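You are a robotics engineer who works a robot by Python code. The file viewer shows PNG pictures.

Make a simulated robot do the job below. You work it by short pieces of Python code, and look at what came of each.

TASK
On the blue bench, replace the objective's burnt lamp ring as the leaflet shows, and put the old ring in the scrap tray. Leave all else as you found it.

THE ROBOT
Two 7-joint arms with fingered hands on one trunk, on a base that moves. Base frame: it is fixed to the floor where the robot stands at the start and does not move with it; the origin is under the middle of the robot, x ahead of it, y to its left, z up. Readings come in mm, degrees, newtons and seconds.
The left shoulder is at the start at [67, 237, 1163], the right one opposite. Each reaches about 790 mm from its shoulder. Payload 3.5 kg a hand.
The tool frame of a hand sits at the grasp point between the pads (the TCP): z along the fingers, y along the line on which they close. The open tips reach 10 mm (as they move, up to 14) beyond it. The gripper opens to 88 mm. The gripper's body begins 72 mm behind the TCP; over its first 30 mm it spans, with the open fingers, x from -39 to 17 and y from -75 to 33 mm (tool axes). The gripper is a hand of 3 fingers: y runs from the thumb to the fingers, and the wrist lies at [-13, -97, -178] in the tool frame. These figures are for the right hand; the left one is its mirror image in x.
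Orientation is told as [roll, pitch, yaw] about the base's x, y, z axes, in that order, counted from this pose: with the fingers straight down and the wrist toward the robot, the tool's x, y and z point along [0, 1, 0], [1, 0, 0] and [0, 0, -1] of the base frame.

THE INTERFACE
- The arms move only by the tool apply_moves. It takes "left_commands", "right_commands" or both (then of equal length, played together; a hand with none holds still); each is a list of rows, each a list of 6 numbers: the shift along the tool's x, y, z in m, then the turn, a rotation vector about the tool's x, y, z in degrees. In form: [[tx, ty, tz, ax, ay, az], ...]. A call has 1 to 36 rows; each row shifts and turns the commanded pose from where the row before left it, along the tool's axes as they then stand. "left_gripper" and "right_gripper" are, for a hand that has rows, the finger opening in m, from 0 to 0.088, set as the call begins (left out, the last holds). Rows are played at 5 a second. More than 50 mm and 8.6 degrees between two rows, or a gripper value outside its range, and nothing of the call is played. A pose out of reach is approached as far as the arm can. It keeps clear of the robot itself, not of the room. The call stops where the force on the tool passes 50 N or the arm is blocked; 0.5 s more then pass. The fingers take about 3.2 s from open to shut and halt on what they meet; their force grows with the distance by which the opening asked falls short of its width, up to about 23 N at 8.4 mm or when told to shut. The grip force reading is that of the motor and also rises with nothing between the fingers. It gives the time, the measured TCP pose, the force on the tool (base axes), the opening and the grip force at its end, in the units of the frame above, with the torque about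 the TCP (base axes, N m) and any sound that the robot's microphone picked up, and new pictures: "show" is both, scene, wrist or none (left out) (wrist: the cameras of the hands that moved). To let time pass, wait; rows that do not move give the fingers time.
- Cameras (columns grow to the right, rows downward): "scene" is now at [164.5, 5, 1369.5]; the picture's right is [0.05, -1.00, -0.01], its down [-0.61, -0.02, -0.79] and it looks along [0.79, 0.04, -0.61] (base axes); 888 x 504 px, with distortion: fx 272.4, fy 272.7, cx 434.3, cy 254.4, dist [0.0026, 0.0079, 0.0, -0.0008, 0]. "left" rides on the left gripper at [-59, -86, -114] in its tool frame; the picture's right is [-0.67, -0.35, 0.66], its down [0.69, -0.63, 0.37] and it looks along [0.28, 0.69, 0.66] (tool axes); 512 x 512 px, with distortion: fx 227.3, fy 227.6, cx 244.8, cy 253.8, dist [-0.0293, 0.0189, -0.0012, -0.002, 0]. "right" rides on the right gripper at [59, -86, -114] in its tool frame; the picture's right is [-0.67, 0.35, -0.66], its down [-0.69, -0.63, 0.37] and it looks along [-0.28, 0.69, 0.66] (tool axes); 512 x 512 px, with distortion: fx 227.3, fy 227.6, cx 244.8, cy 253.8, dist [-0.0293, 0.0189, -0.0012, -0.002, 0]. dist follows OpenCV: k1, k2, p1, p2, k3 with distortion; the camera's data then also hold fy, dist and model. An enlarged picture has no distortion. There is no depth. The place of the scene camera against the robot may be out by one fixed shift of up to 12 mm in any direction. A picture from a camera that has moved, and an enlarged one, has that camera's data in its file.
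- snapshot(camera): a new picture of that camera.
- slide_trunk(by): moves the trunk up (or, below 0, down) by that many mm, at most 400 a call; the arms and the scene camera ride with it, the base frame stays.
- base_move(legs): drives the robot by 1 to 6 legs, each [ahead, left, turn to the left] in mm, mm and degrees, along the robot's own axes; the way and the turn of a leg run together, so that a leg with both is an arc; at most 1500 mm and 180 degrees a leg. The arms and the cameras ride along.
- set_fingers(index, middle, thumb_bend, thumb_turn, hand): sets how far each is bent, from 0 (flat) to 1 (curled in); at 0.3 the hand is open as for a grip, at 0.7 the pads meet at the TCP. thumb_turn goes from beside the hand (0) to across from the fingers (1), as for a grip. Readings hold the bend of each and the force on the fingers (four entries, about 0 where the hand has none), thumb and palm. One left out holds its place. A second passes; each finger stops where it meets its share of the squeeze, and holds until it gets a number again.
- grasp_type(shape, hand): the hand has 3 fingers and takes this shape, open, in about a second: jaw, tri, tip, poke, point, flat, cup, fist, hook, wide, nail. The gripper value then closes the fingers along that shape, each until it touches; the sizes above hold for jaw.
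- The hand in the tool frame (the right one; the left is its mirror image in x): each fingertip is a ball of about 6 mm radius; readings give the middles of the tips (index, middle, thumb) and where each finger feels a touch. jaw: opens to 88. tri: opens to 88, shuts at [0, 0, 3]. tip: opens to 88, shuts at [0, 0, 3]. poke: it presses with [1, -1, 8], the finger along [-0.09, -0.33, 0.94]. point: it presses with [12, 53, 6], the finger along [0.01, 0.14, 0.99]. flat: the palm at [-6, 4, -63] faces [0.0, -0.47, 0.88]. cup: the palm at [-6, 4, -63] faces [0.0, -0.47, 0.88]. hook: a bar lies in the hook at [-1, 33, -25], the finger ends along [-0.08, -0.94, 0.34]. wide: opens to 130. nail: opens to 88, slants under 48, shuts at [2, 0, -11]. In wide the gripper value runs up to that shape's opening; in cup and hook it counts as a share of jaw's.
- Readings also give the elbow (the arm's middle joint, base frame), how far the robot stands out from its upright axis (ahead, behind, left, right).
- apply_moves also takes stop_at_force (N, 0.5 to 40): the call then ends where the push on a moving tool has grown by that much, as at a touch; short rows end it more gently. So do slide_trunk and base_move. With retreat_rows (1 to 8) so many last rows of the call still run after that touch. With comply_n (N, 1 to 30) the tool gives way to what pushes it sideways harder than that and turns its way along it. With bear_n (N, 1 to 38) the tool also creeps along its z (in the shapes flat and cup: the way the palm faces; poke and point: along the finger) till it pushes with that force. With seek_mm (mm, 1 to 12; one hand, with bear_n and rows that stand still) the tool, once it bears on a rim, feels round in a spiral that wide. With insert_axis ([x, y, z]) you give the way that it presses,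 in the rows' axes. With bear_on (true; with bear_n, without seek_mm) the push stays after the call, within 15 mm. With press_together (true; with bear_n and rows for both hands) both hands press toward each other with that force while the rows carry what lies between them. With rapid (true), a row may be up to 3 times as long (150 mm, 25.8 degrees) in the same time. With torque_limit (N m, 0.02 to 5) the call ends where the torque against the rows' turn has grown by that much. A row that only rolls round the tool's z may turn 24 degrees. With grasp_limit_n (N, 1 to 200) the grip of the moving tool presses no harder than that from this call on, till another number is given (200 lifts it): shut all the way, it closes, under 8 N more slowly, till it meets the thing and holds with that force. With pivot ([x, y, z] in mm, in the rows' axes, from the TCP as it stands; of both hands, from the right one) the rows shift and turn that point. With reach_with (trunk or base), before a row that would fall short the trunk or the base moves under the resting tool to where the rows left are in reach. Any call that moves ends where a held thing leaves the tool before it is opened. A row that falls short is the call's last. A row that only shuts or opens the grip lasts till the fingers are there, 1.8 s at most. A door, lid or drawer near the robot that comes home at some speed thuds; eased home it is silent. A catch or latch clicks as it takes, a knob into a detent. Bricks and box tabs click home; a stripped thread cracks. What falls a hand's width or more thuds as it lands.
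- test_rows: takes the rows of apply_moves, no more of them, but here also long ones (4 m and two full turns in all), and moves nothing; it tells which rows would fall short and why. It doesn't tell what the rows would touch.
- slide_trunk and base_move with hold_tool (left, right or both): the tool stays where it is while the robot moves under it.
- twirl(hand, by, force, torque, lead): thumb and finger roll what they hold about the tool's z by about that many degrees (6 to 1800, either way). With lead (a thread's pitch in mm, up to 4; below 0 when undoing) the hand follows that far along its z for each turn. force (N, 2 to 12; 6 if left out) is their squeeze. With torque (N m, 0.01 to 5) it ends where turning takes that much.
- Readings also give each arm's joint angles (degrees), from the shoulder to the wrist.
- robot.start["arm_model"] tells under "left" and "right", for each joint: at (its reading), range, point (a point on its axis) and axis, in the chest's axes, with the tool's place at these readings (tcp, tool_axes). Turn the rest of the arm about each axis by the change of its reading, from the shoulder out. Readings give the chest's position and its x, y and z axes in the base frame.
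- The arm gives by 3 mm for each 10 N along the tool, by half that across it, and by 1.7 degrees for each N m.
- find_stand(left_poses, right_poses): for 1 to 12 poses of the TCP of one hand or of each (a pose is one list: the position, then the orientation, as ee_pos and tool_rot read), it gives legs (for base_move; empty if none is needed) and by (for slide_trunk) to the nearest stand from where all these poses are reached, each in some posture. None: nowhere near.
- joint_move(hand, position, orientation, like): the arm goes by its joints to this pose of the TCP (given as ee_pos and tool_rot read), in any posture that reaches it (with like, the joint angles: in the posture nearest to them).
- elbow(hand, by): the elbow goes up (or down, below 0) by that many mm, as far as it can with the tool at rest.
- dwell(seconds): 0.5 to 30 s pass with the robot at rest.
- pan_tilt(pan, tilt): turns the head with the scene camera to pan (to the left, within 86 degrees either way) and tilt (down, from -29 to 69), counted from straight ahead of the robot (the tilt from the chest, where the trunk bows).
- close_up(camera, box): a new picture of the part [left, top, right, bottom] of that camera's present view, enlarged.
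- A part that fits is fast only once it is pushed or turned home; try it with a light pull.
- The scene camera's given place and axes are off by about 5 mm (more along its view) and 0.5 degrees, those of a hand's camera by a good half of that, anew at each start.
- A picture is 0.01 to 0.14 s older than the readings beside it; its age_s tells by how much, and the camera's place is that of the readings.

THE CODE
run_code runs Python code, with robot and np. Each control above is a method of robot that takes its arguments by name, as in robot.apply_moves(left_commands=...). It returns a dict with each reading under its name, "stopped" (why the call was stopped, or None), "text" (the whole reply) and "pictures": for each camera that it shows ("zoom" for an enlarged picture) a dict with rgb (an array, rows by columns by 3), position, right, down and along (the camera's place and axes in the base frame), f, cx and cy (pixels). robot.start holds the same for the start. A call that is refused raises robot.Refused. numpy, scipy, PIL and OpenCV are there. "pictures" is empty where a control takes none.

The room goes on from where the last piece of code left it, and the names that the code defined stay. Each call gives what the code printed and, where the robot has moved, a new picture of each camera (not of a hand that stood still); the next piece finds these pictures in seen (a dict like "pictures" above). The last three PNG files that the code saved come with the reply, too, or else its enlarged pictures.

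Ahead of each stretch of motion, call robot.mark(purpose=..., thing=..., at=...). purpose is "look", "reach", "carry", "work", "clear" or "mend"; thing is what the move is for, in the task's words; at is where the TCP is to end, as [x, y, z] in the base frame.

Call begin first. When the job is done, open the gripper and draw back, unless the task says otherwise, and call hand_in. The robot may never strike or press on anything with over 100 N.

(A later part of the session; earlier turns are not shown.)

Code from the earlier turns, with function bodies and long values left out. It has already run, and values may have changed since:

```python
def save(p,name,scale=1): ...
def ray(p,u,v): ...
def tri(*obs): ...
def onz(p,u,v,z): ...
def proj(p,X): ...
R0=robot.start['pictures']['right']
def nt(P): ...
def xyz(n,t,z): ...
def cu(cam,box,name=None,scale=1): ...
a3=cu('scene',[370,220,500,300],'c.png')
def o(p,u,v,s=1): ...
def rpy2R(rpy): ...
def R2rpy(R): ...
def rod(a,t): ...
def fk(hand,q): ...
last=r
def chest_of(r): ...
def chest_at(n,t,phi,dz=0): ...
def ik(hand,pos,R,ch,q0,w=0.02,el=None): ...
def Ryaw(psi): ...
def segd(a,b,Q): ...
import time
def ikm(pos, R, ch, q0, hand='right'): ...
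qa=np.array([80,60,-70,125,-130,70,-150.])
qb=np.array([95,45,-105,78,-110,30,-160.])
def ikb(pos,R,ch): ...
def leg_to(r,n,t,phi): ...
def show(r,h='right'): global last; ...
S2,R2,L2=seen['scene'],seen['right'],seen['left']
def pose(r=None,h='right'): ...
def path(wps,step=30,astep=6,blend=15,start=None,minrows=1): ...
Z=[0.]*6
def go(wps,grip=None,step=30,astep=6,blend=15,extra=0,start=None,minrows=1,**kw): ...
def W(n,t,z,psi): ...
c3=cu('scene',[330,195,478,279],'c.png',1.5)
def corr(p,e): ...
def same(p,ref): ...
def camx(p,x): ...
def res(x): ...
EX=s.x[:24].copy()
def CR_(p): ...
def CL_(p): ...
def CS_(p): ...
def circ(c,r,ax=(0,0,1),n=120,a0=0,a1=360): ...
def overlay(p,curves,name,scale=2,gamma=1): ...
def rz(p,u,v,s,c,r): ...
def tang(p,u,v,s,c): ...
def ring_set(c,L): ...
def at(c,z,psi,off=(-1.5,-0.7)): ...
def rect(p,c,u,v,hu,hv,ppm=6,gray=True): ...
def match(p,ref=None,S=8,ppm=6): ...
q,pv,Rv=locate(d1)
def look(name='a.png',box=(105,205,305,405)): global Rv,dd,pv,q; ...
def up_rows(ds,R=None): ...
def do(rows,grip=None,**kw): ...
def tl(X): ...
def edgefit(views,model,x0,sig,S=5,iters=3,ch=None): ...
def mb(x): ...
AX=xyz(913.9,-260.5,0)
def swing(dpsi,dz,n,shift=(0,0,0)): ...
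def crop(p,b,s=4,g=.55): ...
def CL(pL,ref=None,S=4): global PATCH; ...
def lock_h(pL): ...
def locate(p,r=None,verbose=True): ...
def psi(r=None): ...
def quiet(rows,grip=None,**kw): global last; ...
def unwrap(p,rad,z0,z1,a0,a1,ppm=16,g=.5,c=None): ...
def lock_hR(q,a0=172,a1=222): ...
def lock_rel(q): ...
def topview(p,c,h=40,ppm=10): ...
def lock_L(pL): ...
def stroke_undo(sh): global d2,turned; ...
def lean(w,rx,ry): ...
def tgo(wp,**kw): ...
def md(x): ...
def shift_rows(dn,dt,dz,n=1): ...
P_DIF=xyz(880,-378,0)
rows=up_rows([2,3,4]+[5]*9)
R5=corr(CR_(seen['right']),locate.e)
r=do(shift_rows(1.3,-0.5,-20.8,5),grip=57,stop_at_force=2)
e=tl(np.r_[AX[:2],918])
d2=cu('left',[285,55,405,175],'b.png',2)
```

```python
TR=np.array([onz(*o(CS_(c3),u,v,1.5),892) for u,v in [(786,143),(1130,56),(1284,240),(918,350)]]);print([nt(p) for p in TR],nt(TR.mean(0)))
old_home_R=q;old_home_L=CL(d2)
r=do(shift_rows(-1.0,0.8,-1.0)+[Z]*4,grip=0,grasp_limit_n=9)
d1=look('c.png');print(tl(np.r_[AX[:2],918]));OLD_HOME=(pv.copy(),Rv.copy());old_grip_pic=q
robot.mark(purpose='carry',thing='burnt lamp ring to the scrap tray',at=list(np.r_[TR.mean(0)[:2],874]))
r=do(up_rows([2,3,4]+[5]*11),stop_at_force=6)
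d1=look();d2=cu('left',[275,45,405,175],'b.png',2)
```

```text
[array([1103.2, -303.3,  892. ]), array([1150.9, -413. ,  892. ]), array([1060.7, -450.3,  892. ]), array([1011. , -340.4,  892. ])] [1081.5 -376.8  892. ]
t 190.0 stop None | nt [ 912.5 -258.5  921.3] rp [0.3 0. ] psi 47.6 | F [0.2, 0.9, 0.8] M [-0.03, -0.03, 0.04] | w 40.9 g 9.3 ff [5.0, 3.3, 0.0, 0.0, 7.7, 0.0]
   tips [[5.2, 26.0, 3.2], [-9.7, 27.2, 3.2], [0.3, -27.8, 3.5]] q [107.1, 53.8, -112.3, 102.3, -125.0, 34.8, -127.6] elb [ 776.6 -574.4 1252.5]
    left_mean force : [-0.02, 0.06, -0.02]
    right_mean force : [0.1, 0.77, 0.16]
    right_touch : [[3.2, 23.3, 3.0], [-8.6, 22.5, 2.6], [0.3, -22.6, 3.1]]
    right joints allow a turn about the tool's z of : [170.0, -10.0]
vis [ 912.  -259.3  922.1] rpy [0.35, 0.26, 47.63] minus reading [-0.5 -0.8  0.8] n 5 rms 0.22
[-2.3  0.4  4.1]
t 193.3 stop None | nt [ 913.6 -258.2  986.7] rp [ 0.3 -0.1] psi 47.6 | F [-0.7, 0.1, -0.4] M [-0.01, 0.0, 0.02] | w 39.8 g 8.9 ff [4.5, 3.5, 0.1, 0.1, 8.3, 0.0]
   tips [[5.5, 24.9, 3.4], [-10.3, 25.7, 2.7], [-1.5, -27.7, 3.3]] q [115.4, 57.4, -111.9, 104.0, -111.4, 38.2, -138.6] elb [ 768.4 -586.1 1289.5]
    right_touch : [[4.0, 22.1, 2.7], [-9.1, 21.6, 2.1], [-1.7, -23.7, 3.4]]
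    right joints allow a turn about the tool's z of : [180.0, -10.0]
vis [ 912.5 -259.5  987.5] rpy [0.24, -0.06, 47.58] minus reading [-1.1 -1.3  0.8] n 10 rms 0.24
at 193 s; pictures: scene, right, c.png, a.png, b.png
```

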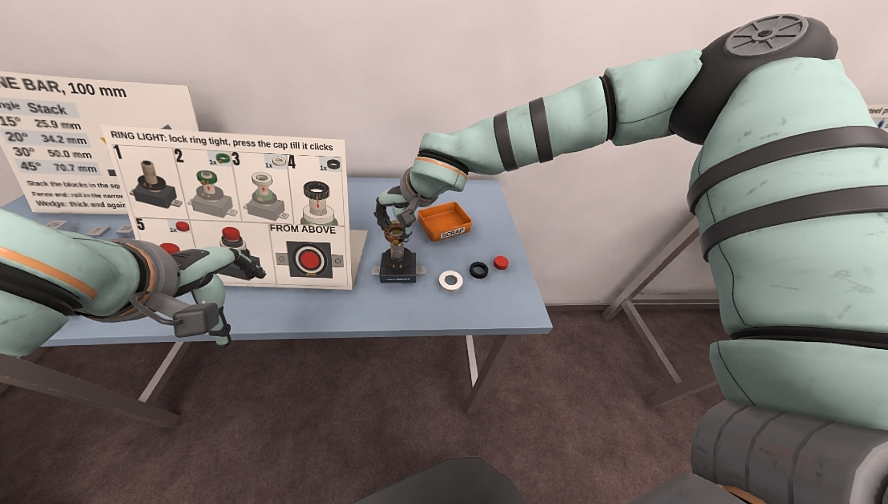

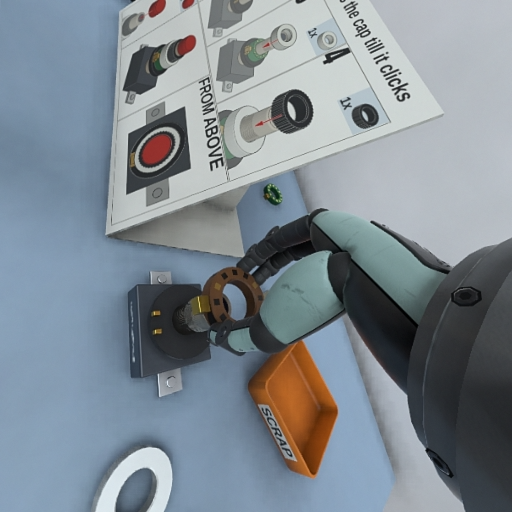

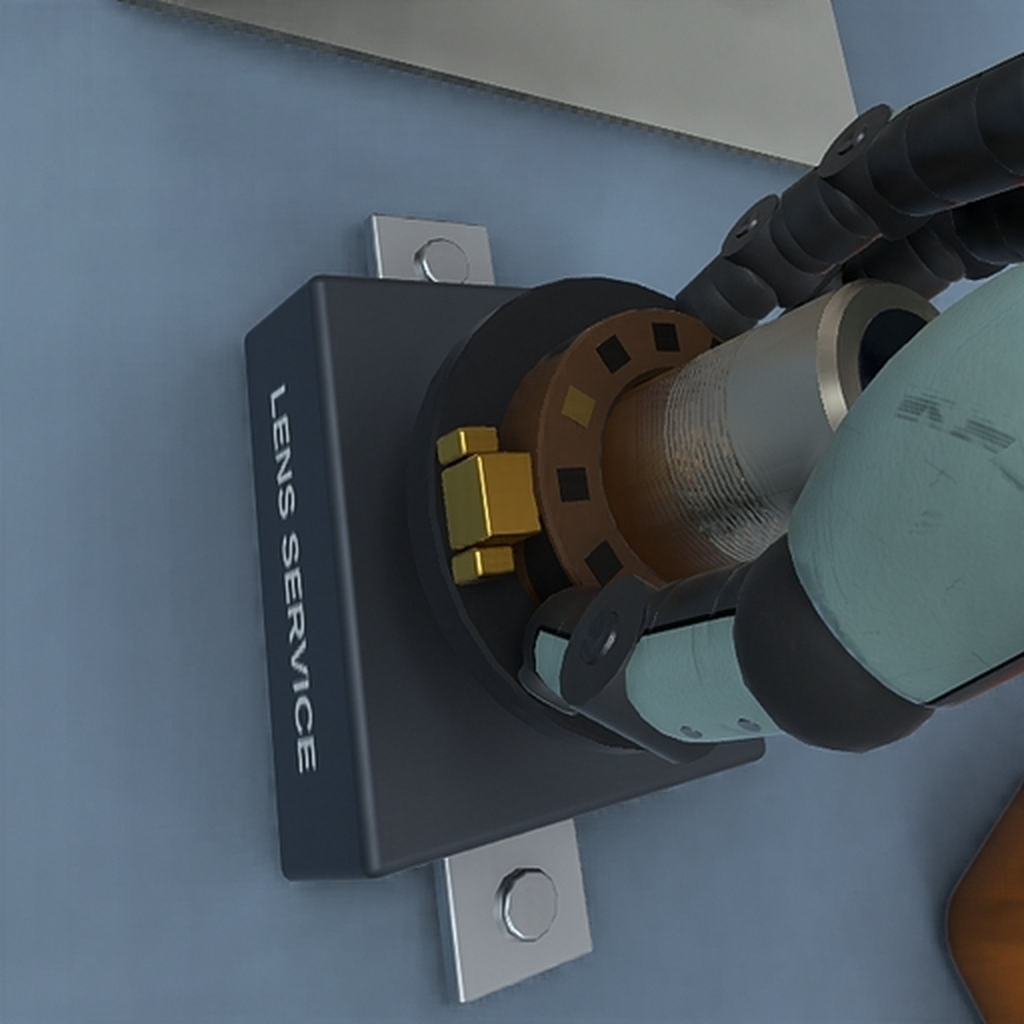

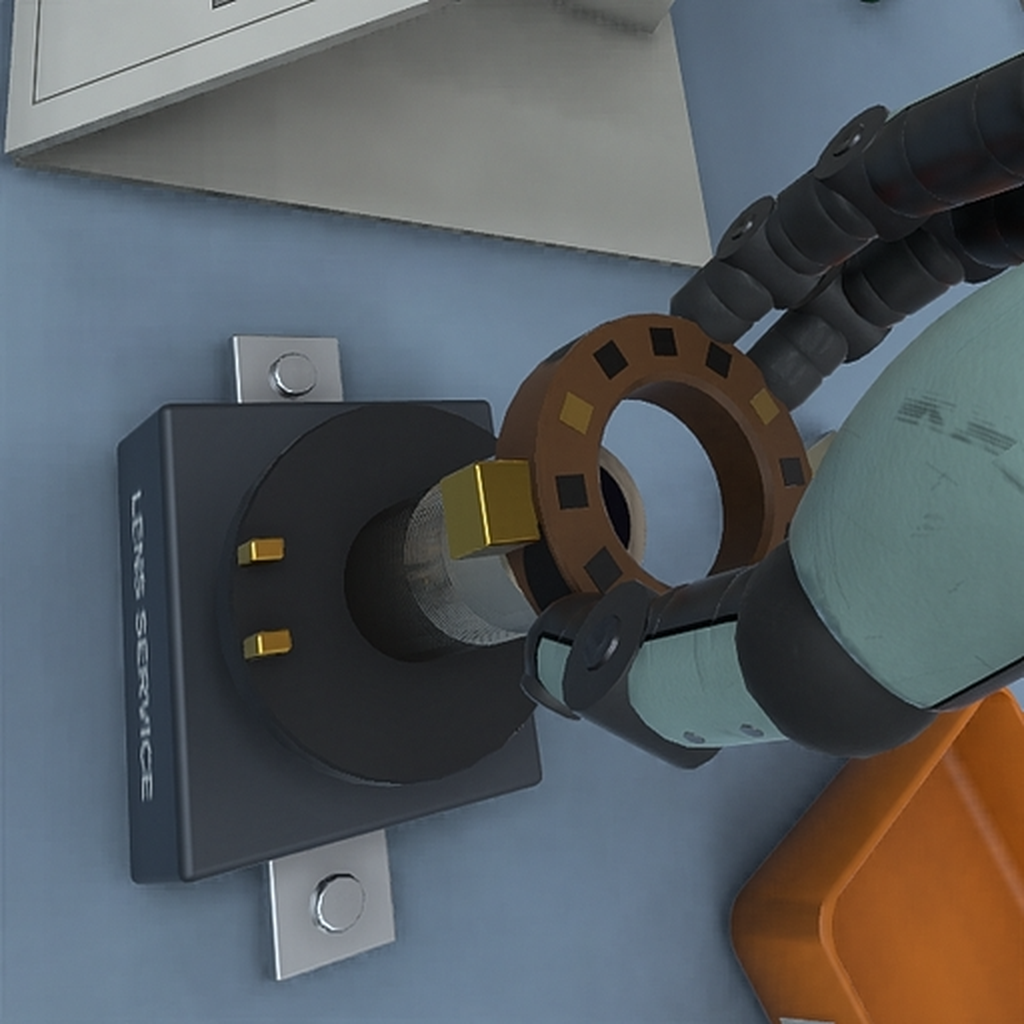

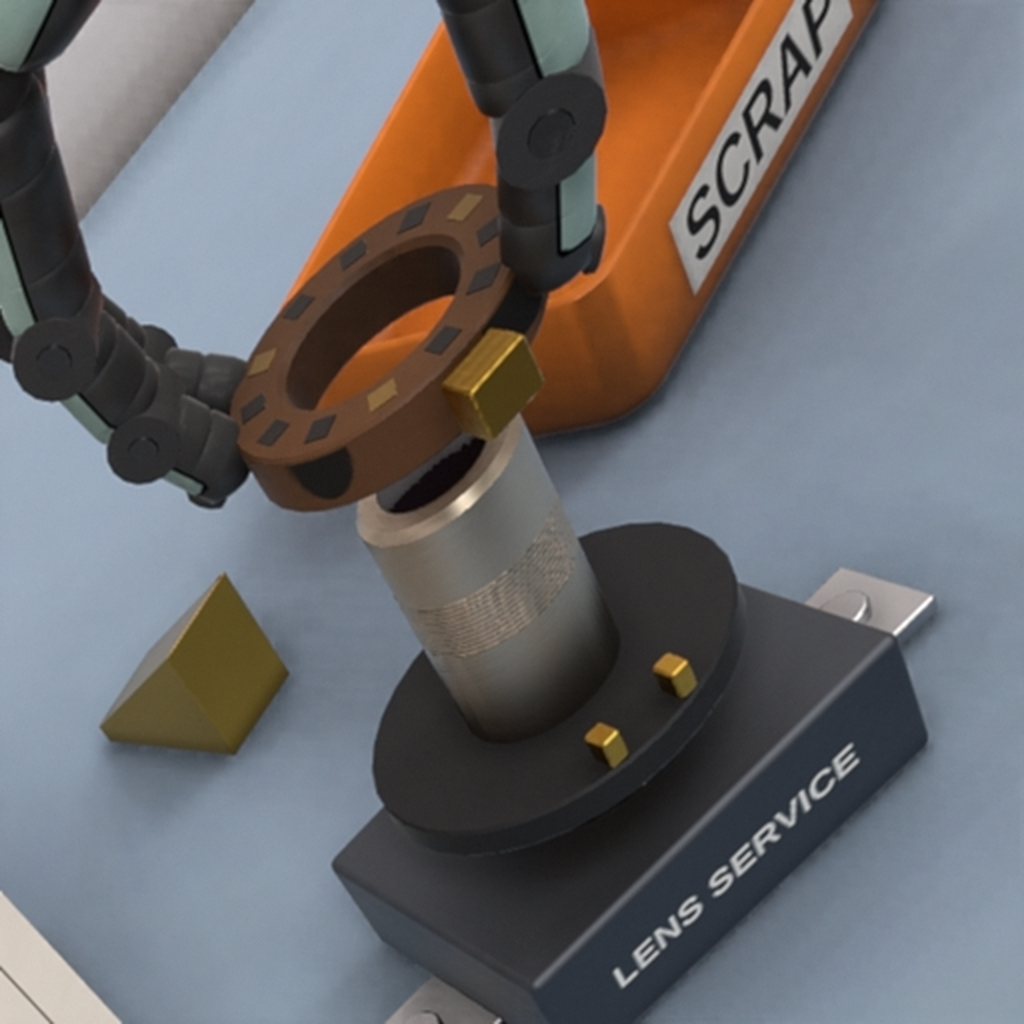

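```python
old_up_R=q;old_up_L=d2;old_up_pose=(pv.copy(),Rv.copy())
def fakecam(pos,R):
    p=dict(R0);p['position']=pos+R@np.array([59,-86,-114.]);p['right']=R@np.array([-.67,.35,-.66]);p['down']=R@np.array([-.69,-.63,.37]);p['along']=R@np.array([-.28,.69,.66]);return p
fc=fakecam(*W(914.2,-259.9,982.5,114.9));rb=np.r_[last['robot x, y, heading'][:2],0];print(nt(rb))
for u,v in [(82,30),(75,110),(55,200)]: print('bellows',tang(fc,u,v,1,rb))
for z in (0,100,200): print('base bit',nt(onz(L2,491,425,z))-nt(rb))
def camcl(pos,R): return pos+R@np.array([62,-92,-120.])
LP=np.array([xyz(860+149*s+(t+162)*0.05,t-8*s,863+262*s) for s in np.linspace(0,1,16) for t in np.linspace(-162,255,25)]+[xyz(1009+42*s,-85,1125-262*s) for s in np.linspace(0,1,12)])
TRC=np.r_[TR.mean(0)[:2],0];NEW=xyz(1176,-11,0)
for stn in [(540,-280,40,0),(560,-280,45,0),(540,-250,45,0),(560,-250,45,0),(560,-250,45,60),(540,-250,55,0),(560,-280,55,0),(560,-280,55,60),(540,-200,45,0),(540,-220,55,0)]:
    ch=chest_at(*stn);print(stn)
    for nm,pos,ps in [('tray72',TRC+[0,0,874],72),('tray110',TRC+[0,0,874],110),('mid',xyz(1150,-200,930),80),('ring75',NEW+[0,0,871],75),('ring75h',NEW+[0,0,910],75),('ring85',NEW+[0,0,871],85)]:
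        qq,e,P,m=ikb(pos,Ryaw(ps),ch)
        print('  ',nm,qq.round(),'err',round(e,1),'m',round(m),'elbow',nt(P[3]).round(),'clr fore',round(segd(P[3],P[5],LP)),'upper',round(segd(P[1],P[3],LP)),'cam',round(np.linalg.norm(LP-camcl(pos,Ryaw(ps)),axis=1).min()))
```

```text
[ 359.3 -322.9    0. ]
bellows (-196.3, np.float64(815.5))
bellows (-204.3, np.float64(662.9))
bellows (-198.2, np.float64(295.3))
base bit [150.2 232.8   0. ]
base bit [160.2 228.1 100. ]
base bit [170.1 223.5 200. ]
(540, -280, 40, 0)
   tray72 [ -26.  124.  -15.  117. -139.  -12. -123.] err 0.0 m 23 elbow [ 952. -587. 1291.] clr fore 315 upper 378 cam 283
   tray110 [ 104.   96. -147.   95. -164.  -55. -111.] err 32.6 m 0 elbow [ 993. -571. 1245.] clr fore 351 upper 352 cam 334
   mid [ 119.   76. -147.   97. -164.  -19.  -83.] err 17.6 m 0 elbow [1019. -470. 1289.] clr fore 200 upper 318 cam 145
   ring75 [ 107.   37. -147.   61. -151.  -22.  -63.] err 0.0 m 0 elbow [1007. -273. 1225.] clr fore 77 upper 144 cam 61
   ring75h [ 112.   39. -147.   65. -157.  -24.  -56.] err 0.0 m 0 elbow [1005. -281. 1253.] clr fore 91 upper 170 cam 68
   ring85 [ 104.   37. -144.   55. -151.  -33.  -67.] err 0.0 m 3 elbow [1012. -277. 1210.] clr fore 83 upper 137 cam 76
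(560, -280, 45, 0)
   tray72 [  16.  123.  -62.  126. -130.  -10. -140.] err 0.0 m 18 elbow [ 968. -589. 1297.] clr fore 315 upper 332 cam 283
   tray110 [ -34.  132.  -19.  109. -144.  -45. -129.] err 0.0 m 15 elbow [1003. -517. 1306.] clr fore 319 upper 342 cam 334
   mid [ 124.   90. -147.  114.  -96.   12. -172.] err 21.6 m 0 elbow [1036. -498. 1288.] clr fore 167 upper 313 cam 145
   ring75 [ 110.   46. -147.   75. -148.  -13.  -74.] err 0.0 m 0 elbow [1042. -273. 1250.] clr fore 98 upper 164 cam 61
   ring75h [ 116.   48. -147.   78. -164.  -14.  -58.] err 0.1 m 0 elbow [1038. -285. 1276.] clr fore 110 upper 190 cam 68
   ring85 [ 108.   46. -145.   70. -149.  -23.  -77.] err 0.0 m 2 elbow [1045. -276. 1240.] clr fore 105 upper 160 cam 76
(540, -250, 45, 0)
   tray72 [  16.  123.  -66.  120. -139.  -18. -127.] err 0.0 m 24 elbow [ 946. -560. 1299.] clr fore 315 upper 323 cam 283
   tray110 [ -36.  130.  -21.  103. -143.  -52. -128.] err 0.0 m 17 elbow [ 984. -495. 1299.] clr fore 312 upper 328 cam 334
   mid [ 123.   95. -147.  113. -101.   13. -172.] err 33.4 m 0 elbow [1009. -492. 1278.] clr fore 156 upper 305 cam 145
   ring75 [ 109.   50. -147.   75. -148.  -15.  -76.] err 0.0 m 0 elbow [1031. -266. 1249.] clr fore 92 upper 157 cam 61
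   ring75h [ 115.   53. -147.   78. -163.  -17.  -61.] err 0.1 m 0 elbow [1027. -278. 1275.] clr fore 105 upper 183 cam 68
   ring85 [ 107.   51. -145.   70. -150.  -26.  -79.] err 0.0 m 2 elbow [1034. -268. 1238.] clr fore 98 upper 151 cam 76
(560, -250, 45, 0)
   tray72 [  27.  124.  -77.  124. -139.  -15. -132.] err 0.0 m 20 elbow [ 956. -569. 1300.] clr fore 315 upper 307 cam 283
   tray110 [ -30.  130.  -27.  108. -143.  -48. -131.] err 0.0 m 17 elbow [ 998. -498. 1307.] clr fore 314 upper 320 cam 334
   mid [ 124.   97. -147.  116. -103.   15. -172.] err 27.3 m 0 elbow [1026. -500. 1277.] clr fore 161 upper 298 cam 145
   ring75 [ 111.   51. -147.   81. -145.  -11.  -82.] err 0.0 m 0 elbow [1049. -269. 1258.] clr fore 103 upper 166 cam 61
   ring75h [ 116.   54. -147.   84. -164.  -12.  -62.] err 1.0 m 0 elbow [1045. -282. 1283.] clr fore 114 upper 189 cam 68
   ring85 [ 109.   51. -146.   76. -148.  -21.  -83.] err 0.0 m 1 elbow [1052. -270. 1249.] clr fore 110 upper 161 cam 76
(560, -250, 45, 60)
   tray72 [  69.  114. -123.  118. -131.  -11. -151.] err 0.0 m 21 elbow [ 978. -579. 1305.] clr fore 315 upper 321 cam 283
   tray110 [  92.  103. -147.  101. -164.  -43. -127.] err 13.2 m 0 elbow [1015. -541. 1293.] clr fore 333 upper 319 cam 334
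   mid [ 111.   88. -147.  106. -164.   -9.  -98.] err 7.2 m 0 elbow [1049. -458. 1322.] clr fore 191 upper 302 cam 145
   ring75 [ 100.   50. -139.   75. -143.   -8.  -91.] err 0.0 m 8 elbow [1060. -267. 1265.] clr fore 109 upper 175 cam 61
   ring75h [ 107.   51. -144.   79. -144.  -10.  -85.] err 0.0 m 3 elbow [1054. -268. 1300.] clr fore 120 upper 200 cam 68
   ring85 [  99.   49. -140.   70. -146.  -19.  -89.] err 0.0 m 7 elbow [1060. -265. 1258.] clr fore 114 upper 169 cam 76
(540, -250, 55, 0)
   tray72 [  26.  130.  -93.  121. -118.  -30. -145.] err 0.0 m 17 elbow [ 965. -502. 1320.] clr fore 311 upper 283 cam 283
   tray110 [  -4.  126.  -63.  108. -141.  -54. -136.] err 0.0 m 21 elbow [ 997. -466. 1308.] clr fore 303 upper 287 cam 334
   mid [   1.  124.  -33.  119.  -91.    3. -172.] err 34.5 m 0 elbow [1001. -461. 1306.] clr fore 155 upper 283 cam 145
   ring75 [ 110.   69. -147.   87. -157.   -8.  -78.] err 0.1 m 0 elbow [1057. -271. 1260.] clr fore 107 upper 163 cam 61
   ring75h [  99.   82. -119.   93.  -90.   21. -172.] err 10.9 m 0 elbow [1067. -336. 1241.] clr fore 113 upper 191 cam 68
   ring85 [ 108.   68. -147.   82. -153.  -19.  -85.] err 0.0 m 0 elbow [1058. -268. 1254.] clr fore 113 upper 158 cam 76
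(560, -280, 55, 0)
   tray72 [  45.  131. -104.  128. -125.  -17. -148.] err 0.0 m 16 elbow [ 971. -555. 1311.] clr fore 315 upper 285 cam 283
   tray110 [  -4.  128.  -60.  114. -141.  -46. -138.] err 0.0 m 19 elbow [1015. -490. 1315.] clr fore 313 upper 298 cam 334
   mid [  -7.  122.  -20.  119.  -91.    8. -172.] err 23.9 m 0 elbow [1028. -485. 1298.] clr fore 165 upper 295 cam 145
   ring75 [ 111.   64. -147.   87. -153.   -5.  -79.] err 0.2 m 0 elbow [1070. -276. 1262.] clr fore 114 upper 171 cam 61
   ring75h [  97.   78. -115.   92.  -90.   24. -172.] err 3.4 m 0 elbow [1088. -345. 1234.] clr fore 127 upper 200 cam 68
   ring85 [ 109.   63. -147.   83. -150.  -16.  -85.] err 0.0 m 0 elbow [1071. -274. 1257.] clr fore 121 upper 167 cam 76
(560, -280, 55, 60)
   tray72 [  87.  126. -146.  120. -129.  -11. -156.] err 0.1 m 1 elbow [ 983. -579. 1306.] clr fore 315 upper 305 cam 283
   tray110 [ -28.  118.  -36.  108. -142.  -41. -142.] err 0.0 m 22 elbow [1038. -502. 1322.] clr fore 318 upper 318 cam 334
   mid [ 112.  104. -147.  114. -103.    7. -172.] err 12.9 m 0 elbow [1056. -480. 1312.] clr fore 175 upper 295 cam 145
   ring75 [  97.   63. -136.   81. -140.   -3.  -99.] err 0.0 m 11 elbow [1081. -274. 1269.] clr fore 120 upper 182 cam 61
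   ring75h [ 106.   63. -144.   85. -142.   -5.  -92.] err 0.0 m 3 elbow [1074. -273. 1306.] clr fore 129 upper 205 cam 68
   ring85 [  97.   61. -139.   77. -145.  -14.  -95.] err 0.0 m 8 elbow [1079. -267. 1266.] clr fore 126 upper 177 cam 76
(540, -200, 45, 0)
   tray72 [  24.  125.  -81.  116. -140.  -28. -127.] err 0.0 m 22 elbow [ 933. -519. 1304.] clr fore 314 upper 290 cam 283
   tray110 [ -30.  128.  -32.  100. -142.  -58. -131.] err 0.0 m 19 elbow [ 978. -461. 1298.] clr fore 299 upper 295 cam 334
   mid [ 113.   98. -147.   98. -164.  -31.  -92.] err 45.2 m 0 elbow [1007. -459. 1258.] clr fore 219 upper 268 cam 145
   ring75 [ 110.   59. -147.   84. -147.  -13.  -86.] err 0.0 m 0 elbow [1040. -260. 1260.] clr fore 97 upper 157 cam 61
   ring75h [ 116.   62. -147.   86. -164.  -14.  -69.] err 3.1 m 0 elbow [1035. -276. 1282.] clr fore 110 upper 180 cam 68
   ring85 [ 108.   59. -146.   79. -150.  -24.  -86.] err 0.0 m 1 elbow [1042. -259. 1251.] clr fore 103 upper 151 cam 76
(540, -220, 55, 0)
   tray72 [  20.  130.  -94.  118. -115.  -39. -145.] err 0.0 m 17 elbow [ 968. -465. 1323.] clr fore 302 upper 267 cam 283
   tray110 [   1.  126.  -72.  105. -140.  -58. -137.] err 0.0 m 21 elbow [ 994. -444. 1306.] clr fore 294 upper 266 cam 334
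   mid [ -11.  132.  -33.  109. -142.  -26. -104.] err 0.0 m 15 elbow [ 996. -402. 1330.] clr fore 184 upper 259 cam 145
   ring75 [ 110.   74. -147.   91. -162.   -7.  -79.] err 0.2 m 0 elbow [1060. -270. 1262.] clr fore 109 upper 159 cam 61
   ring75h [ 103.   86. -125.   98.  -90.   18. -172.] err 11.7 m 0 elbow [1063. -327. 1250.] clr fore 111 upper 183 cam 68
   ring85 [ 109.   73. -147.   86. -156.  -18.  -86.] err 0.1 m 0 elbow [1061. -266. 1258.] clr fore 115 upper 154 cam 76
at 193 s; pictures: none, as the robot has not moved
```

```python
print('bench edge',nt(onz(CS_(S2),551,327,861)),nt(onz(CS_(S2),240,331,861)),'back',nt(onz(CS_(S2),499,180,861)),'leg foot',nt(onz(CS_(S2),470,411,0)))
print('strut',nt(onz(*o(old_up_R,657,32,2),864)))
def clr(P):
    ax=(P[5]-P[4]);ax/=np.linalg.norm(ax)
    return min(segd(P[3],P[5],LP),segd(P[5]-285*ax,P[5],LP),segd(P[1],P[3],LP)-10)
seeds=[qa,qb,np.array([90,35,-130,50,-146,-33,-85.]),np.array([80,90,-120,100,-140,0,-120.])]
t0=time.time()
for stn in [(520,-280,45,100),(520,-280,55,100),(520,-230,45,100),(520,-230,55,100),(520,-230,50,150),(520,-280,55,150),(520,-180,45,130),(520,-280,65,100)]:
    ch=chest_at(*stn);print(stn)
    for nm,pos,pss in [('tray',TRC+[0,0,874],(72,110)),('mid',xyz(1170,-230,920),(50,75,95)),('ring',NEW+[0,0,871],(68,75,90))]:
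      for ps in pss:
        qq,e,P,m=ikb(pos,Ryaw(ps),ch)
        print('  ',nm,ps,qq.round().astype(int),'err',round(e,1),'m',round(m),'elbow',nt(P[3]).round(),'clr',round(clr(P)))
print(time.time()-t0)
```

```text
bench edge [ 768.2 -576.4  861. ] [768.2  29.6 861. ] back [1320.5 -582.   861. ] leg foot [ 822.5 -543.     0. ]
strut [1046.9  -88.7  864. ]
(520, -280, 45, 100)
   tray 72 [  42  102  -93  107 -133  -10 -144] err 0.0 m 28 elbow [ 973. -585. 1300.] clr 315
   tray 110 [  82   92 -137   91 -158  -42 -127] err 0.0 m 6 elbow [1007. -526. 1306.] clr 321
   mid 50 [  51   87  -73   99 -130   29 -144] err 0.0 m 28 elbow [1009. -528. 1254.] clr 181
   mid 75 [  97   78 -140   88 -147  -16 -105] err 0.0 m 7 elbow [1029. -448. 1325.] clr 216
   mid 95 [  95   75 -140   78 -153  -37 -102] err 0.0 m 7 elbow [1033. -430. 1314.] clr 232
   ring 68 [  91   37 -142   52 -147  -15  -70] err 0.0 m 5 elbow [1002. -255. 1244.] clr 70
   ring 75 [  89   38 -140   47 -148  -23  -72] err 0.0 m 7 elbow [1003. -259. 1234.] clr 73
   ring 90 [  83   35 -136   32 -150  -43  -73] err 0.0 m 11 elbow [ 996. -258. 1200.] clr 68
(520, -280, 55, 100)
   tray 72 [  -9  109  -55  108 -101  -24 -164] err 0.1 m 8 elbow [ 996. -530. 1325.] clr 315
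   tray 110 [  62  104 -126   95 -153  -44 -134] err 0.0 m 11 elbow [1016. -502. 1314.] clr 316
   mid 50 [  27  100  -59  105 -139   20 -125] err 0.0 m 25 elbow [1019. -503. 1289.] clr 181
   mid 75 [  92   96 -138   94 -150  -15 -109] err 0.1 m 9 elbow [1036. -447. 1329.] clr 217
   mid 95 [  90   91 -138   85 -156  -35 -105] err 0.0 m 8 elbow [1042. -428. 1321.] clr 233
   ring 68 [  88   57 -134   67 -141   -6  -90] err 0.0 m 13 elbow [1038. -258. 1265.] clr 92
   ring 75 [  88   56 -135   64 -144  -14  -89] err 0.0 m 12 elbow [1038. -256. 1261.] clr 96
   ring 90 [  85   54 -134   55 -147  -31  -88] err 0.0 m 13 elbow [1035. -252. 1245.] clr 100
(520, -230, 45, 100)
   tray 72 [  43  105 -100  104 -131  -20 -143] err 0.0 m 29 elbow [ 964. -543. 1312.] clr 315
   tray 110 [  74   96 -133   89 -159  -48 -128] err 0.0 m 5 elbow [ 994. -501. 1304.] clr 314
   mid 50 [  66   94  -98  101 -132   16 -131] err 0.0 m 32 elbow [1003. -488. 1295.] clr 181
   mid 75 [  96   85 -141   90 -150  -19 -106] err 0.0 m 6 elbow [1020. -433. 1327.] clr 215
   mid 95 [  93   81 -140   80 -155  -40 -104] err 0.0 m 7 elbow [1027. -415. 1316.] clr 229
   ring 68 [  91   48 -137   64 -143  -10  -86] err 0.0 m 10 elbow [1022. -250. 1261.] clr 83
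   ring 75 [  90   47 -137   60 -145  -18  -86] err 0.0 m 10 elbow [1022. -250. 1255.] clr 87
   ring 90 [  87   45 -136   49 -148  -36  -85] err 0.0 m 11 elbow [1019. -246. 1236.] clr 87
(520, -230, 55, 100)
   tray 72 [  35  110 -109  105 -106  -36 -157] err 0.0 m 15 elbow [ 996. -479. 1331.] clr 300
   tray 110 [  54  105 -123   91 -147  -52 -139] err 0.0 m 17 elbow [1010. -462. 1314.] clr 289
   mid 50 [  -2  104  -36  105 -139   12 -122] err 0.0 m 25 elbow [1004. -475. 1306.] clr 181
   mid 75 [  85  102 -133   95 -155  -19 -107] err 0.1 m 9 elbow [1022. -432. 1329.] clr 215
   mid 95 [  84   98 -134   85 -159  -39 -106] err 0.0 m 5 elbow [1032. -412. 1321.] clr 229
   ring 68 [  85   67 -127   76 -139   -2 -103] err 0.0 m 20 elbow [1052. -259. 1270.] clr 100
   ring 75 [  86   66 -131   73 -142  -11 -100] err 0.0 m 16 elbow [1050. -252. 1270.] clr 104
   ring 90 [  85   63 -133   64 -146  -28  -97] err 0.0 m 14 elbow [1048. -241. 1261.] clr 110
(520, -230, 50, 150)
   tray 72 [  -8   97  -53   97 -129  -21 -147] err 0.0 m 25 elbow [ 971. -537. 1316.] clr 315
   tray 110 [  55   92 -125   82 -143  -50 -141] err 0.0 m 21 elbow [1017. -464. 1317.] clr 305
   mid 50 [  25   91  -60   97 -139   16 -132] err 0.0 m 25 elbow [1004. -488. 1295.] clr 181
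   mid 75 [  74   89 -124   87 -141  -19 -119] err 0.0 m 23 elbow [1032. -423. 1338.] clr 215
   mid 95 [  77   84 -131   77 -148  -40 -114] err 0.0 m 16 elbow [1040. -397. 1331.] clr 228
   ring 68 [  79   53 -127   61 -140   -7  -98] err 0.0 m 20 elbow [1033. -248. 1269.] clr 90
   ring 75 [  79   51 -129   57 -142  -16  -95] err 0.0 m 18 elbow [1031. -243. 1265.] clr 93
   ring 90 [  77   48 -131   46 -145  -35  -92] err 0.0 m 16 elbow [1025. -234. 1248.] clr 93
(520, -280, 55, 150)
   tray 72 [ -17   96  -43  100 -115  -17 -161] err 0.1 m 11 elbow [ 988. -557. 1316.] clr 315
   tray 110 [  53   94 -123   87 -140  -46 -144] err 0.0 m 24 elbow [1032. -479. 1323.] clr 311
   mid 50 [   8   87  -37   98 -139   26 -140] err 0.0 m 25 elbow [1012. -517. 1269.] clr 181
   mid 75 [  71   91 -120   89 -139  -15 -121] err 0.0 m 25 elbow [1044. -438. 1337.] clr 217
   mid 95 [  76   85 -130   79 -147  -36 -114] err 0.0 m 17 elbow [1051. -411. 1334.] clr 232
   ring 68 [  79   52 -129   57 -141   -8  -92] err 0.0 m 18 elbow [1032. -252. 1265.] clr 89
   ring 75 [  78   51 -130   54 -143  -16  -90] err 0.0 m 17 elbow [1030. -249. 1260.] clr 92
   ring 90 [  75   48 -130   42 -145  -35  -88] err 0.0 m 17 elbow [1022. -243. 1240.] clr 90
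(520, -180, 45, 130)
   tray 72 [  33  102  -98   95 -125  -31 -145] err 0.0 m 27 elbow [ 966. -495. 1321.] clr 310
   tray 110 [  60   93 -128   80 -149  -56 -136] err 0.0 m 15 elbow [ 996. -454. 1308.] clr 297
   mid 50 [  48   95  -86   98 -132    8 -133] err 0.0 m 32 elbow [ 991. -461. 1309.] clr 181
   mid 75 [  82   89 -132   86 -147  -24 -112] err 0.0 m 15 elbow [1014. -410. 1333.] clr 212
   mid 95 [  82   84 -134   76 -152  -44 -111] err 0.0 m 12 elbow [1024. -387. 1323.] clr 222
   ring 68 [  83   55 -129   67 -141   -8 -100] err 0.0 m 18 elbow [1033. -245. 1270.] clr 90
   ring 75 [  83   54 -131   63 -143  -16  -98] err 0.0 m 16 elbow [1031. -239. 1268.] clr 93
   ring 90 [  82   50 -133   53 -146  -34  -95] err 0.0 m 14 elbow [1027. -229. 1254.] clr 95
(520, -280, 65, 100)
   tray 72 [  38  111 -122  108  -89  -45 -164] err 0.0 m 8 elbow [1027. -449. 1336.] clr 288
   tray 110 [  17  109  -96   95 -132  -52 -149] err 0.0 m 23 elbow [1033. -445. 1323.] clr 285
   mid 50 [ 100  115 -147  107 -164   10  -93] err 10.2 m 0 elbow [1025. -449. 1338.] clr 179
   mid 75 [  24  110  -76   99 -142  -17 -116] err 0.0 m 22 elbow [1034. -433. 1335.] clr 216
   mid 95 [  72  106 -125   89 -155  -37 -110] err 0.0 m 9 elbow [1043. -415. 1327.] clr 231
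   ring 68 [  78   76 -121   78 -132    1 -112] err 0.0 m 26 elbow [1062. -267. 1269.] clr 104
   ring 75 [  81   75 -127   75 -141   -8 -102] err 0.0 m 20 elbow [1060. -257. 1271.] clr 109
   ring 90 [  81   72 -131   67 -145  -26  -98] err 0.0 m 16 elbow [1057. -245. 1264.] clr 116
14.085580587387085
at 193 s; pictures: none, as the robot has not moved
```

```python
for f_ in (0,.5,1):
    stn=np.array([359,-323,17.3,120])*(1-f_)+f_*np.array([535,-235,55,120]);ch=chest_at(*stn)
    for pos in (xyz(1081,-377,1040),xyz(1100,-330,1040),xyz(1100,-330,950)):
      for ps in (20,32):
        qq,e,P,m=ikb(pos,Ryaw(ps),ch);print(f_,nt(pos),ps,qq.round().astype(int),round(e,1),round(m))
r=tgo([at(xyz(990,-325,0),988,12),at(TRC,945,-28,(-2,1)),at(TRC,884,-28,(-2,1))],blend=18,astep=7)
d3=cu('scene',[370,180,518,264],'c.png',1.5);d1=cu('right',(120,180,360,420),'a.png',2)
```

```text
0 [1081. -377. 1040.] 20 [  97   55 -108   70 -105   39 -146] 0.0 26
0 [1081. -377. 1040.] 32 [  94   56 -104   67  -91   36 -171] 0.1 1
0 [1100. -330. 1040.] 20 [ 100   43 -115   57  -91   37 -152] 0.0 20
0 [1100. -330. 1040.] 32 [  94   46 -102   56  -90   38 -172] 4.4 0
0 [1100. -330.  950.] 20 [  90   36 -114   46  -91   30 -151] 0.0 21
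0 [1100. -330.  950.] 32 [  85   39 -101   47  -90   30 -172] 6.4 0
0.5 [1081. -377. 1040.] 20 [  59  104  -74  116 -138   47 -124] 0.0 26
0.5 [1081. -377. 1040.] 32 [  94  105 -114  113 -126   33 -136] 0.0 31
0.5 [1100. -330. 1040.] 20 [  97   94 -113  111 -138   46 -116] 0.0 26
0.5 [1100. -330. 1040.] 32 [  63   97  -74  108 -127   44 -141] 0.0 31
0.5 [1100. -330.  950.] 20 [  52   86  -72  104 -152   49 -117] 0.0 12
0.5 [1100. -330.  950.] 32 [  46   86  -65  102 -141   40 -134] 0.0 23
1 [1081. -377. 1040.] 20 [  66  147 -114  139 -164   26  -94] 1.2 0
1 [1081. -377. 1040.] 32 [  63  147 -114  136 -164   12  -97] 0.4 0
1 [1100. -330. 1040.] 20 [  83  142 -118  138 -155   41 -110] 0.1 5
1 [1100. -330. 1040.] 32 [  77  142 -115  135 -146   26 -120] 0.0 5
1 [1100. -330.  950.] 20 [ 105  136 -147  128 -164   38 -107] 18.5 0
1 [1100. -330.  950.] 32 [ 102  136 -147  126 -164   27 -112] 11.2 0
t 197.3 stop None | nt [1082.3 -374.3  884.5] rp [ 0.1 -0.2] psi -27.8 | F [-0.2, 0.2, 0.1] M [-0.02, 0.0, -0.03] | w 40.0 g 9.6 ff [5.3, 3.2, 0.1, 0.0, 8.7, 0.1]
   tips [[5.5, 24.9, 3.4], [-9.1, 25.9, 2.6], [0.2, -27.1, 3.6]] q [101.1, 38.7, -119.6, 60.1, -118.2, 65.6, -98.8] elb [ 795.2 -506.4 1202.3]
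    right_touch : [[4.3, 21.8, 3.3], [-8.9, 22.3, 3.7], [0.0, -24.0, 2.9]]
    right joints allow a turn about the tool's z of : [30.0, -50.0]
at 197 s; pictures: scene, right, c.png, a.png
```

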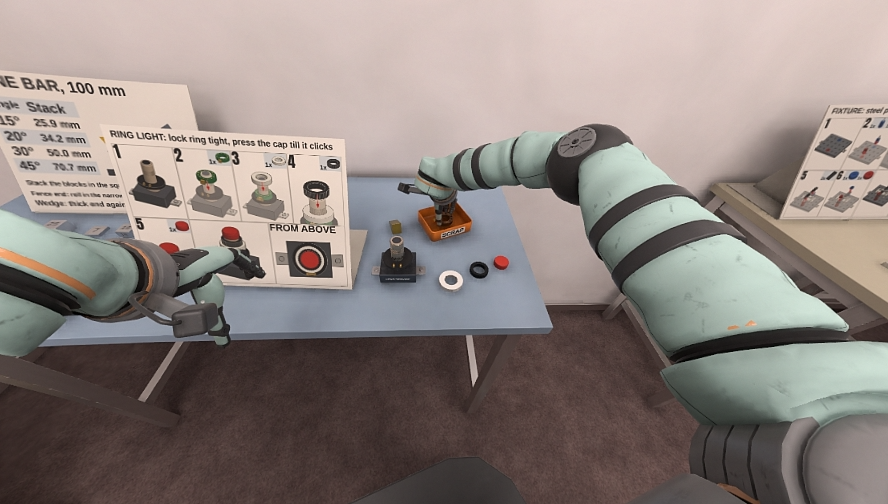

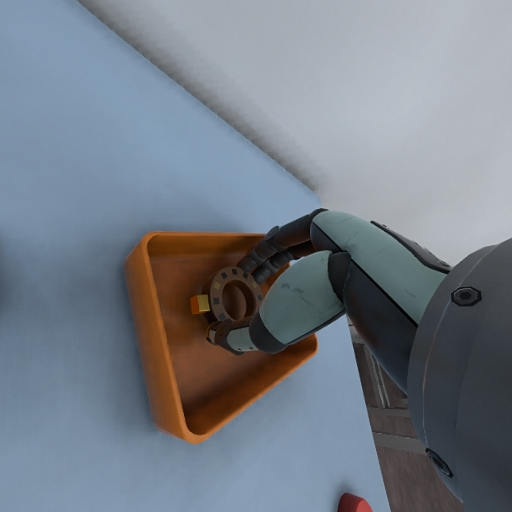

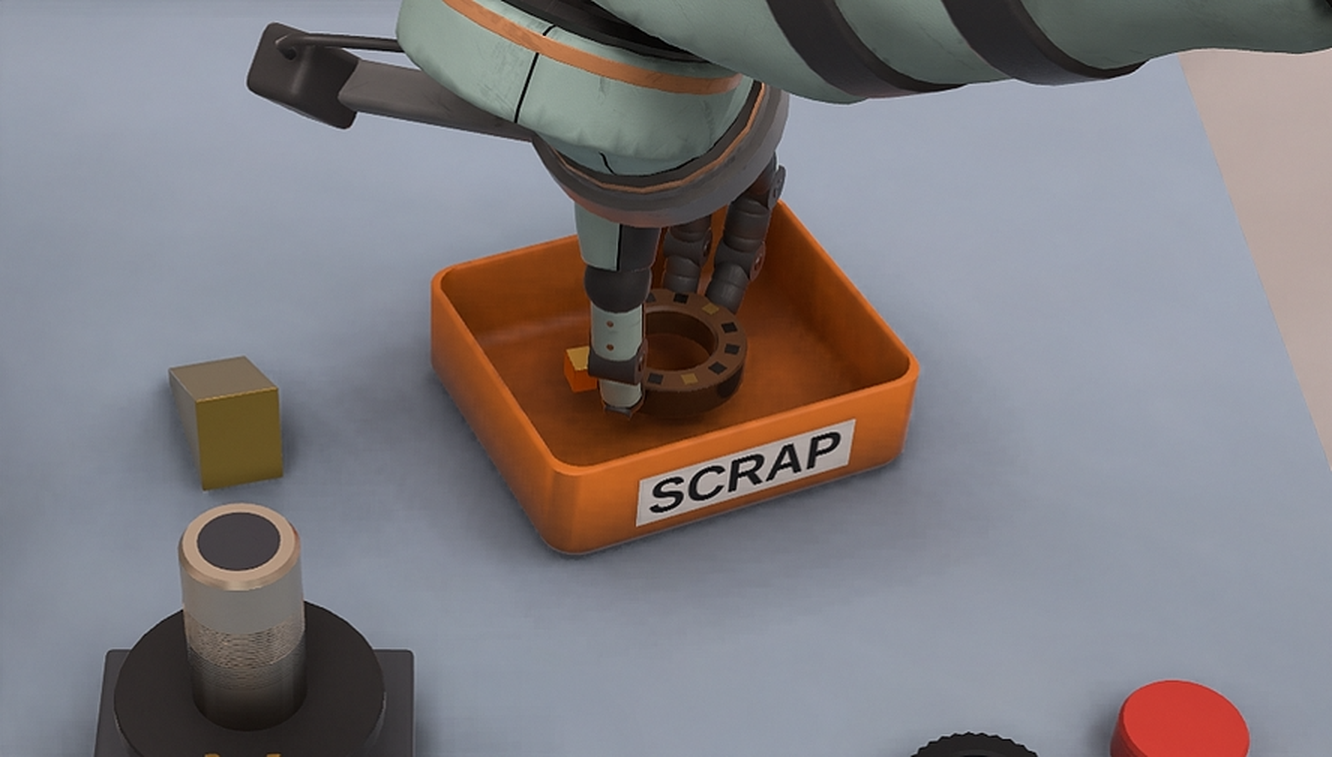

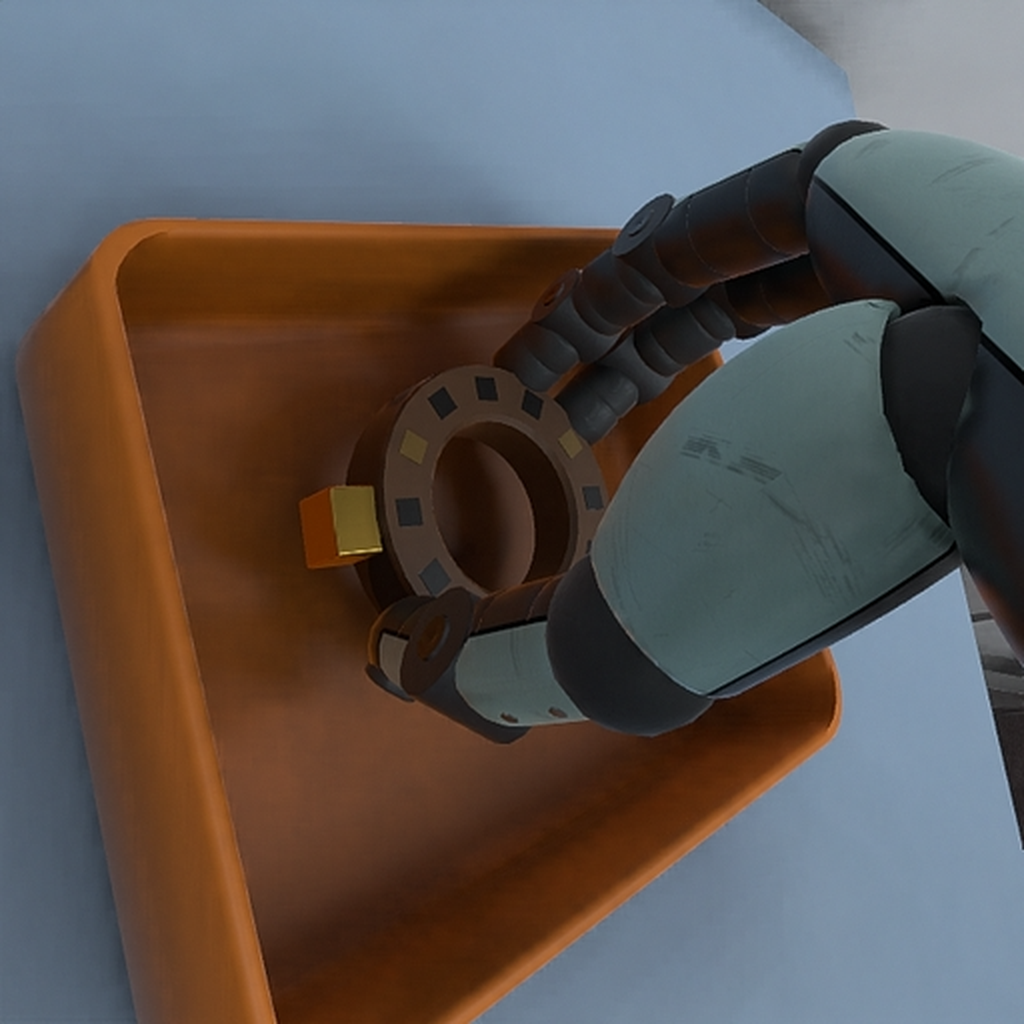

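```python
r=do(up_rows([-2]*4+[-1.5]*5),stop_at_force=2)
robot.mark(purpose='clear',thing='burnt lamp ring',at=list(TRC+[0,0,920]))
r=quiet([Z],grip=54)
for B in ([530,-270,50,120],[535,-250,50,120],[535,-280,55,120]):
  print(B)
  for pos,ps in ((xyz(1120,-310,1040),15),(xyz(1130,-330,1040),10)):
    for f_ in (0,1):
        stn=np.array([359,-323,17.3,120])*(1-f_)+f_*np.array(B);ch=chest_at(*stn)
        qq,e,P,m=ikb(pos,Ryaw(ps),ch);print('  ',f_,nt(pos),ps,qq.round().astype(int),round(e,1),round(m),'clr',round(clr(P)),round(np.linalg.norm(LP-camcl(pos,Ryaw(ps)),axis=1).min()))
  for pos,ps in ((xyz(1190,-260,960),75),(xyz(1190,-130,930),80),(NEW+[0,0,915],77),(NEW+[0,0,871],77)):
        qq,e,P,m=ikb(pos,Ryaw(ps),ch);print('    ',nt(pos),ps,qq.round().astype(int),round(e,1),round(m),'clr',round(clr(P)),round(np.linalg.norm(LP-camcl(pos,Ryaw(ps)),axis=1).min()))
```

```text
t 199.3 stop stopped in row 8 (right hand): the force on the tool changed by as much as was asked; the commanded pose now lies on the row's line, as far along as the tool got | nt [1082.6 -374.1  876.9] rp [ 0.1 -0.2] psi -27.8 | F [0.7, 0.1, 0.6] M [0.0, 0.02, 0.03] | w 40.1 g 9.3 ff [5.5, 3.3, 0.1, 0.0, 8.9, 0.1]
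   tips [[5.5, 24.9, 3.4], [-9.1, 25.9, 2.6], [0.2, -27.1, 3.6]] q [99.9, 38.0, -119.6, 59.2, -118.5, 64.9, -98.2] elb [ 794.4 -504.7 1191.7]
    right_touch : [[3.6, 22.1, 3.0], [-8.5, 21.9, 2.7], [-0.4, -24.1, 2.9]]
    right joints allow a turn about the tool's z of : [30.0, -50.0]
    stopped in row 8 (right hand) : the force on the tool changed by as much as was asked; the commanded pose now lies on the row's line, as far along as the tool got
 t 200.4  [1081.  -374.9  875.8] psi -27.7 F [-0.23, -0.2, 0.54] Mz 0.0 ff [0.0, 0.1, 0.0, 0.0, 0.0, 0.1]  
[530, -270, 50, 120]
   0 [1120. -310. 1040.] 15 [  98   36 -111   43  -91   43 -155] 0.0 17 clr 201 110
   1 [1120. -310. 1040.] 15 [  21  122  -50  133 -153   48  -86] 0.0 11 clr 201 110
   0 [1130. -330. 1040.] 10 [  97   36 -113   41  -91   44 -152] 0.0 20 clr 213 122
   1 [1130. -330. 1040.] 10 [  26  123  -56  132 -153   48  -85] 0.0 11 clr 213 122
     [1190. -260.  960.] 75 [ 101   93 -146   91 -155  -21 -101] 0.1 1 clr 252 195
     [1190. -130.  930.] 80 [  94   71 -138   79 -147  -19  -99] 0.0 9 clr 174 134
     [1176.  -11.  915.] 77 [  94   52 -139   65 -145  -16  -85] 0.0 8 clr 117 71
     [1176.  -11.  871.] 77 [  86   48 -135   58 -144  -17  -87] 0.0 12 clr 95 64
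[535, -250, 50, 120]
   0 [1120. -310. 1040.] 15 [  98   36 -111   43  -91   43 -155] 0.0 17 clr 201 110
   1 [1120. -310. 1040.] 15 [  50  123  -80  135 -155   48  -92] 0.0 9 clr 201 110
   0 [1130. -330. 1040.] 10 [  97   36 -113   41  -91   44 -152] 0.0 20 clr 213 122
   1 [1130. -330. 1040.] 10 [  55  125  -86  134 -155   49  -92] 0.0 9 clr 213 122
     [1190. -260.  960.] 75 [ 101   96 -146   93 -158  -21 -100] 0.1 1 clr 252 195
     [1190. -130.  930.] 80 [  94   75 -138   83 -147  -18 -102] 0.0 9 clr 175 134
     [1176.  -11.  915.] 77 [  94   56 -138   71 -144  -13  -91] 0.0 9 clr 123 71
     [1176.  -11.  871.] 77 [  86   52 -133   64 -143  -14  -94] 0.0 14 clr 103 64
[535, -280, 55, 120]
   0 [1120. -310. 1040.] 15 [  98   36 -111   43  -91   43 -155] 0.0 17 clr 201 110
   1 [1120. -310. 1040.] 15 [  64  126  -94  137 -157   52  -93] 0.0 7 clr 201 110
   0 [1130. -330. 1040.] 10 [  97   36 -113   41  -91   44 -152] 0.0 20 clr 213 122
   1 [1130. -330. 1040.] 10 [  63  127  -95  135 -156   52  -91] 0.0 8 clr 213 122
     [1190. -260.  960.] 75 [ 100  101 -146   95 -162  -18  -98] 0.1 1 clr 252 195
     [1190. -130.  930.] 80 [  93   79 -137   84 -146  -16 -103] 0.0 10 clr 177 134
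     [1176.  -11.  915.] 77 [  93   59 -137   71 -144  -12  -91] 0.0 10 clr 125 71
     [1176.  -11.  871.] 77 [  84   56 -132   64 -142  -12  -95] 0.0 15 clr 106 64
at 200 s; pictures: scene, right
```

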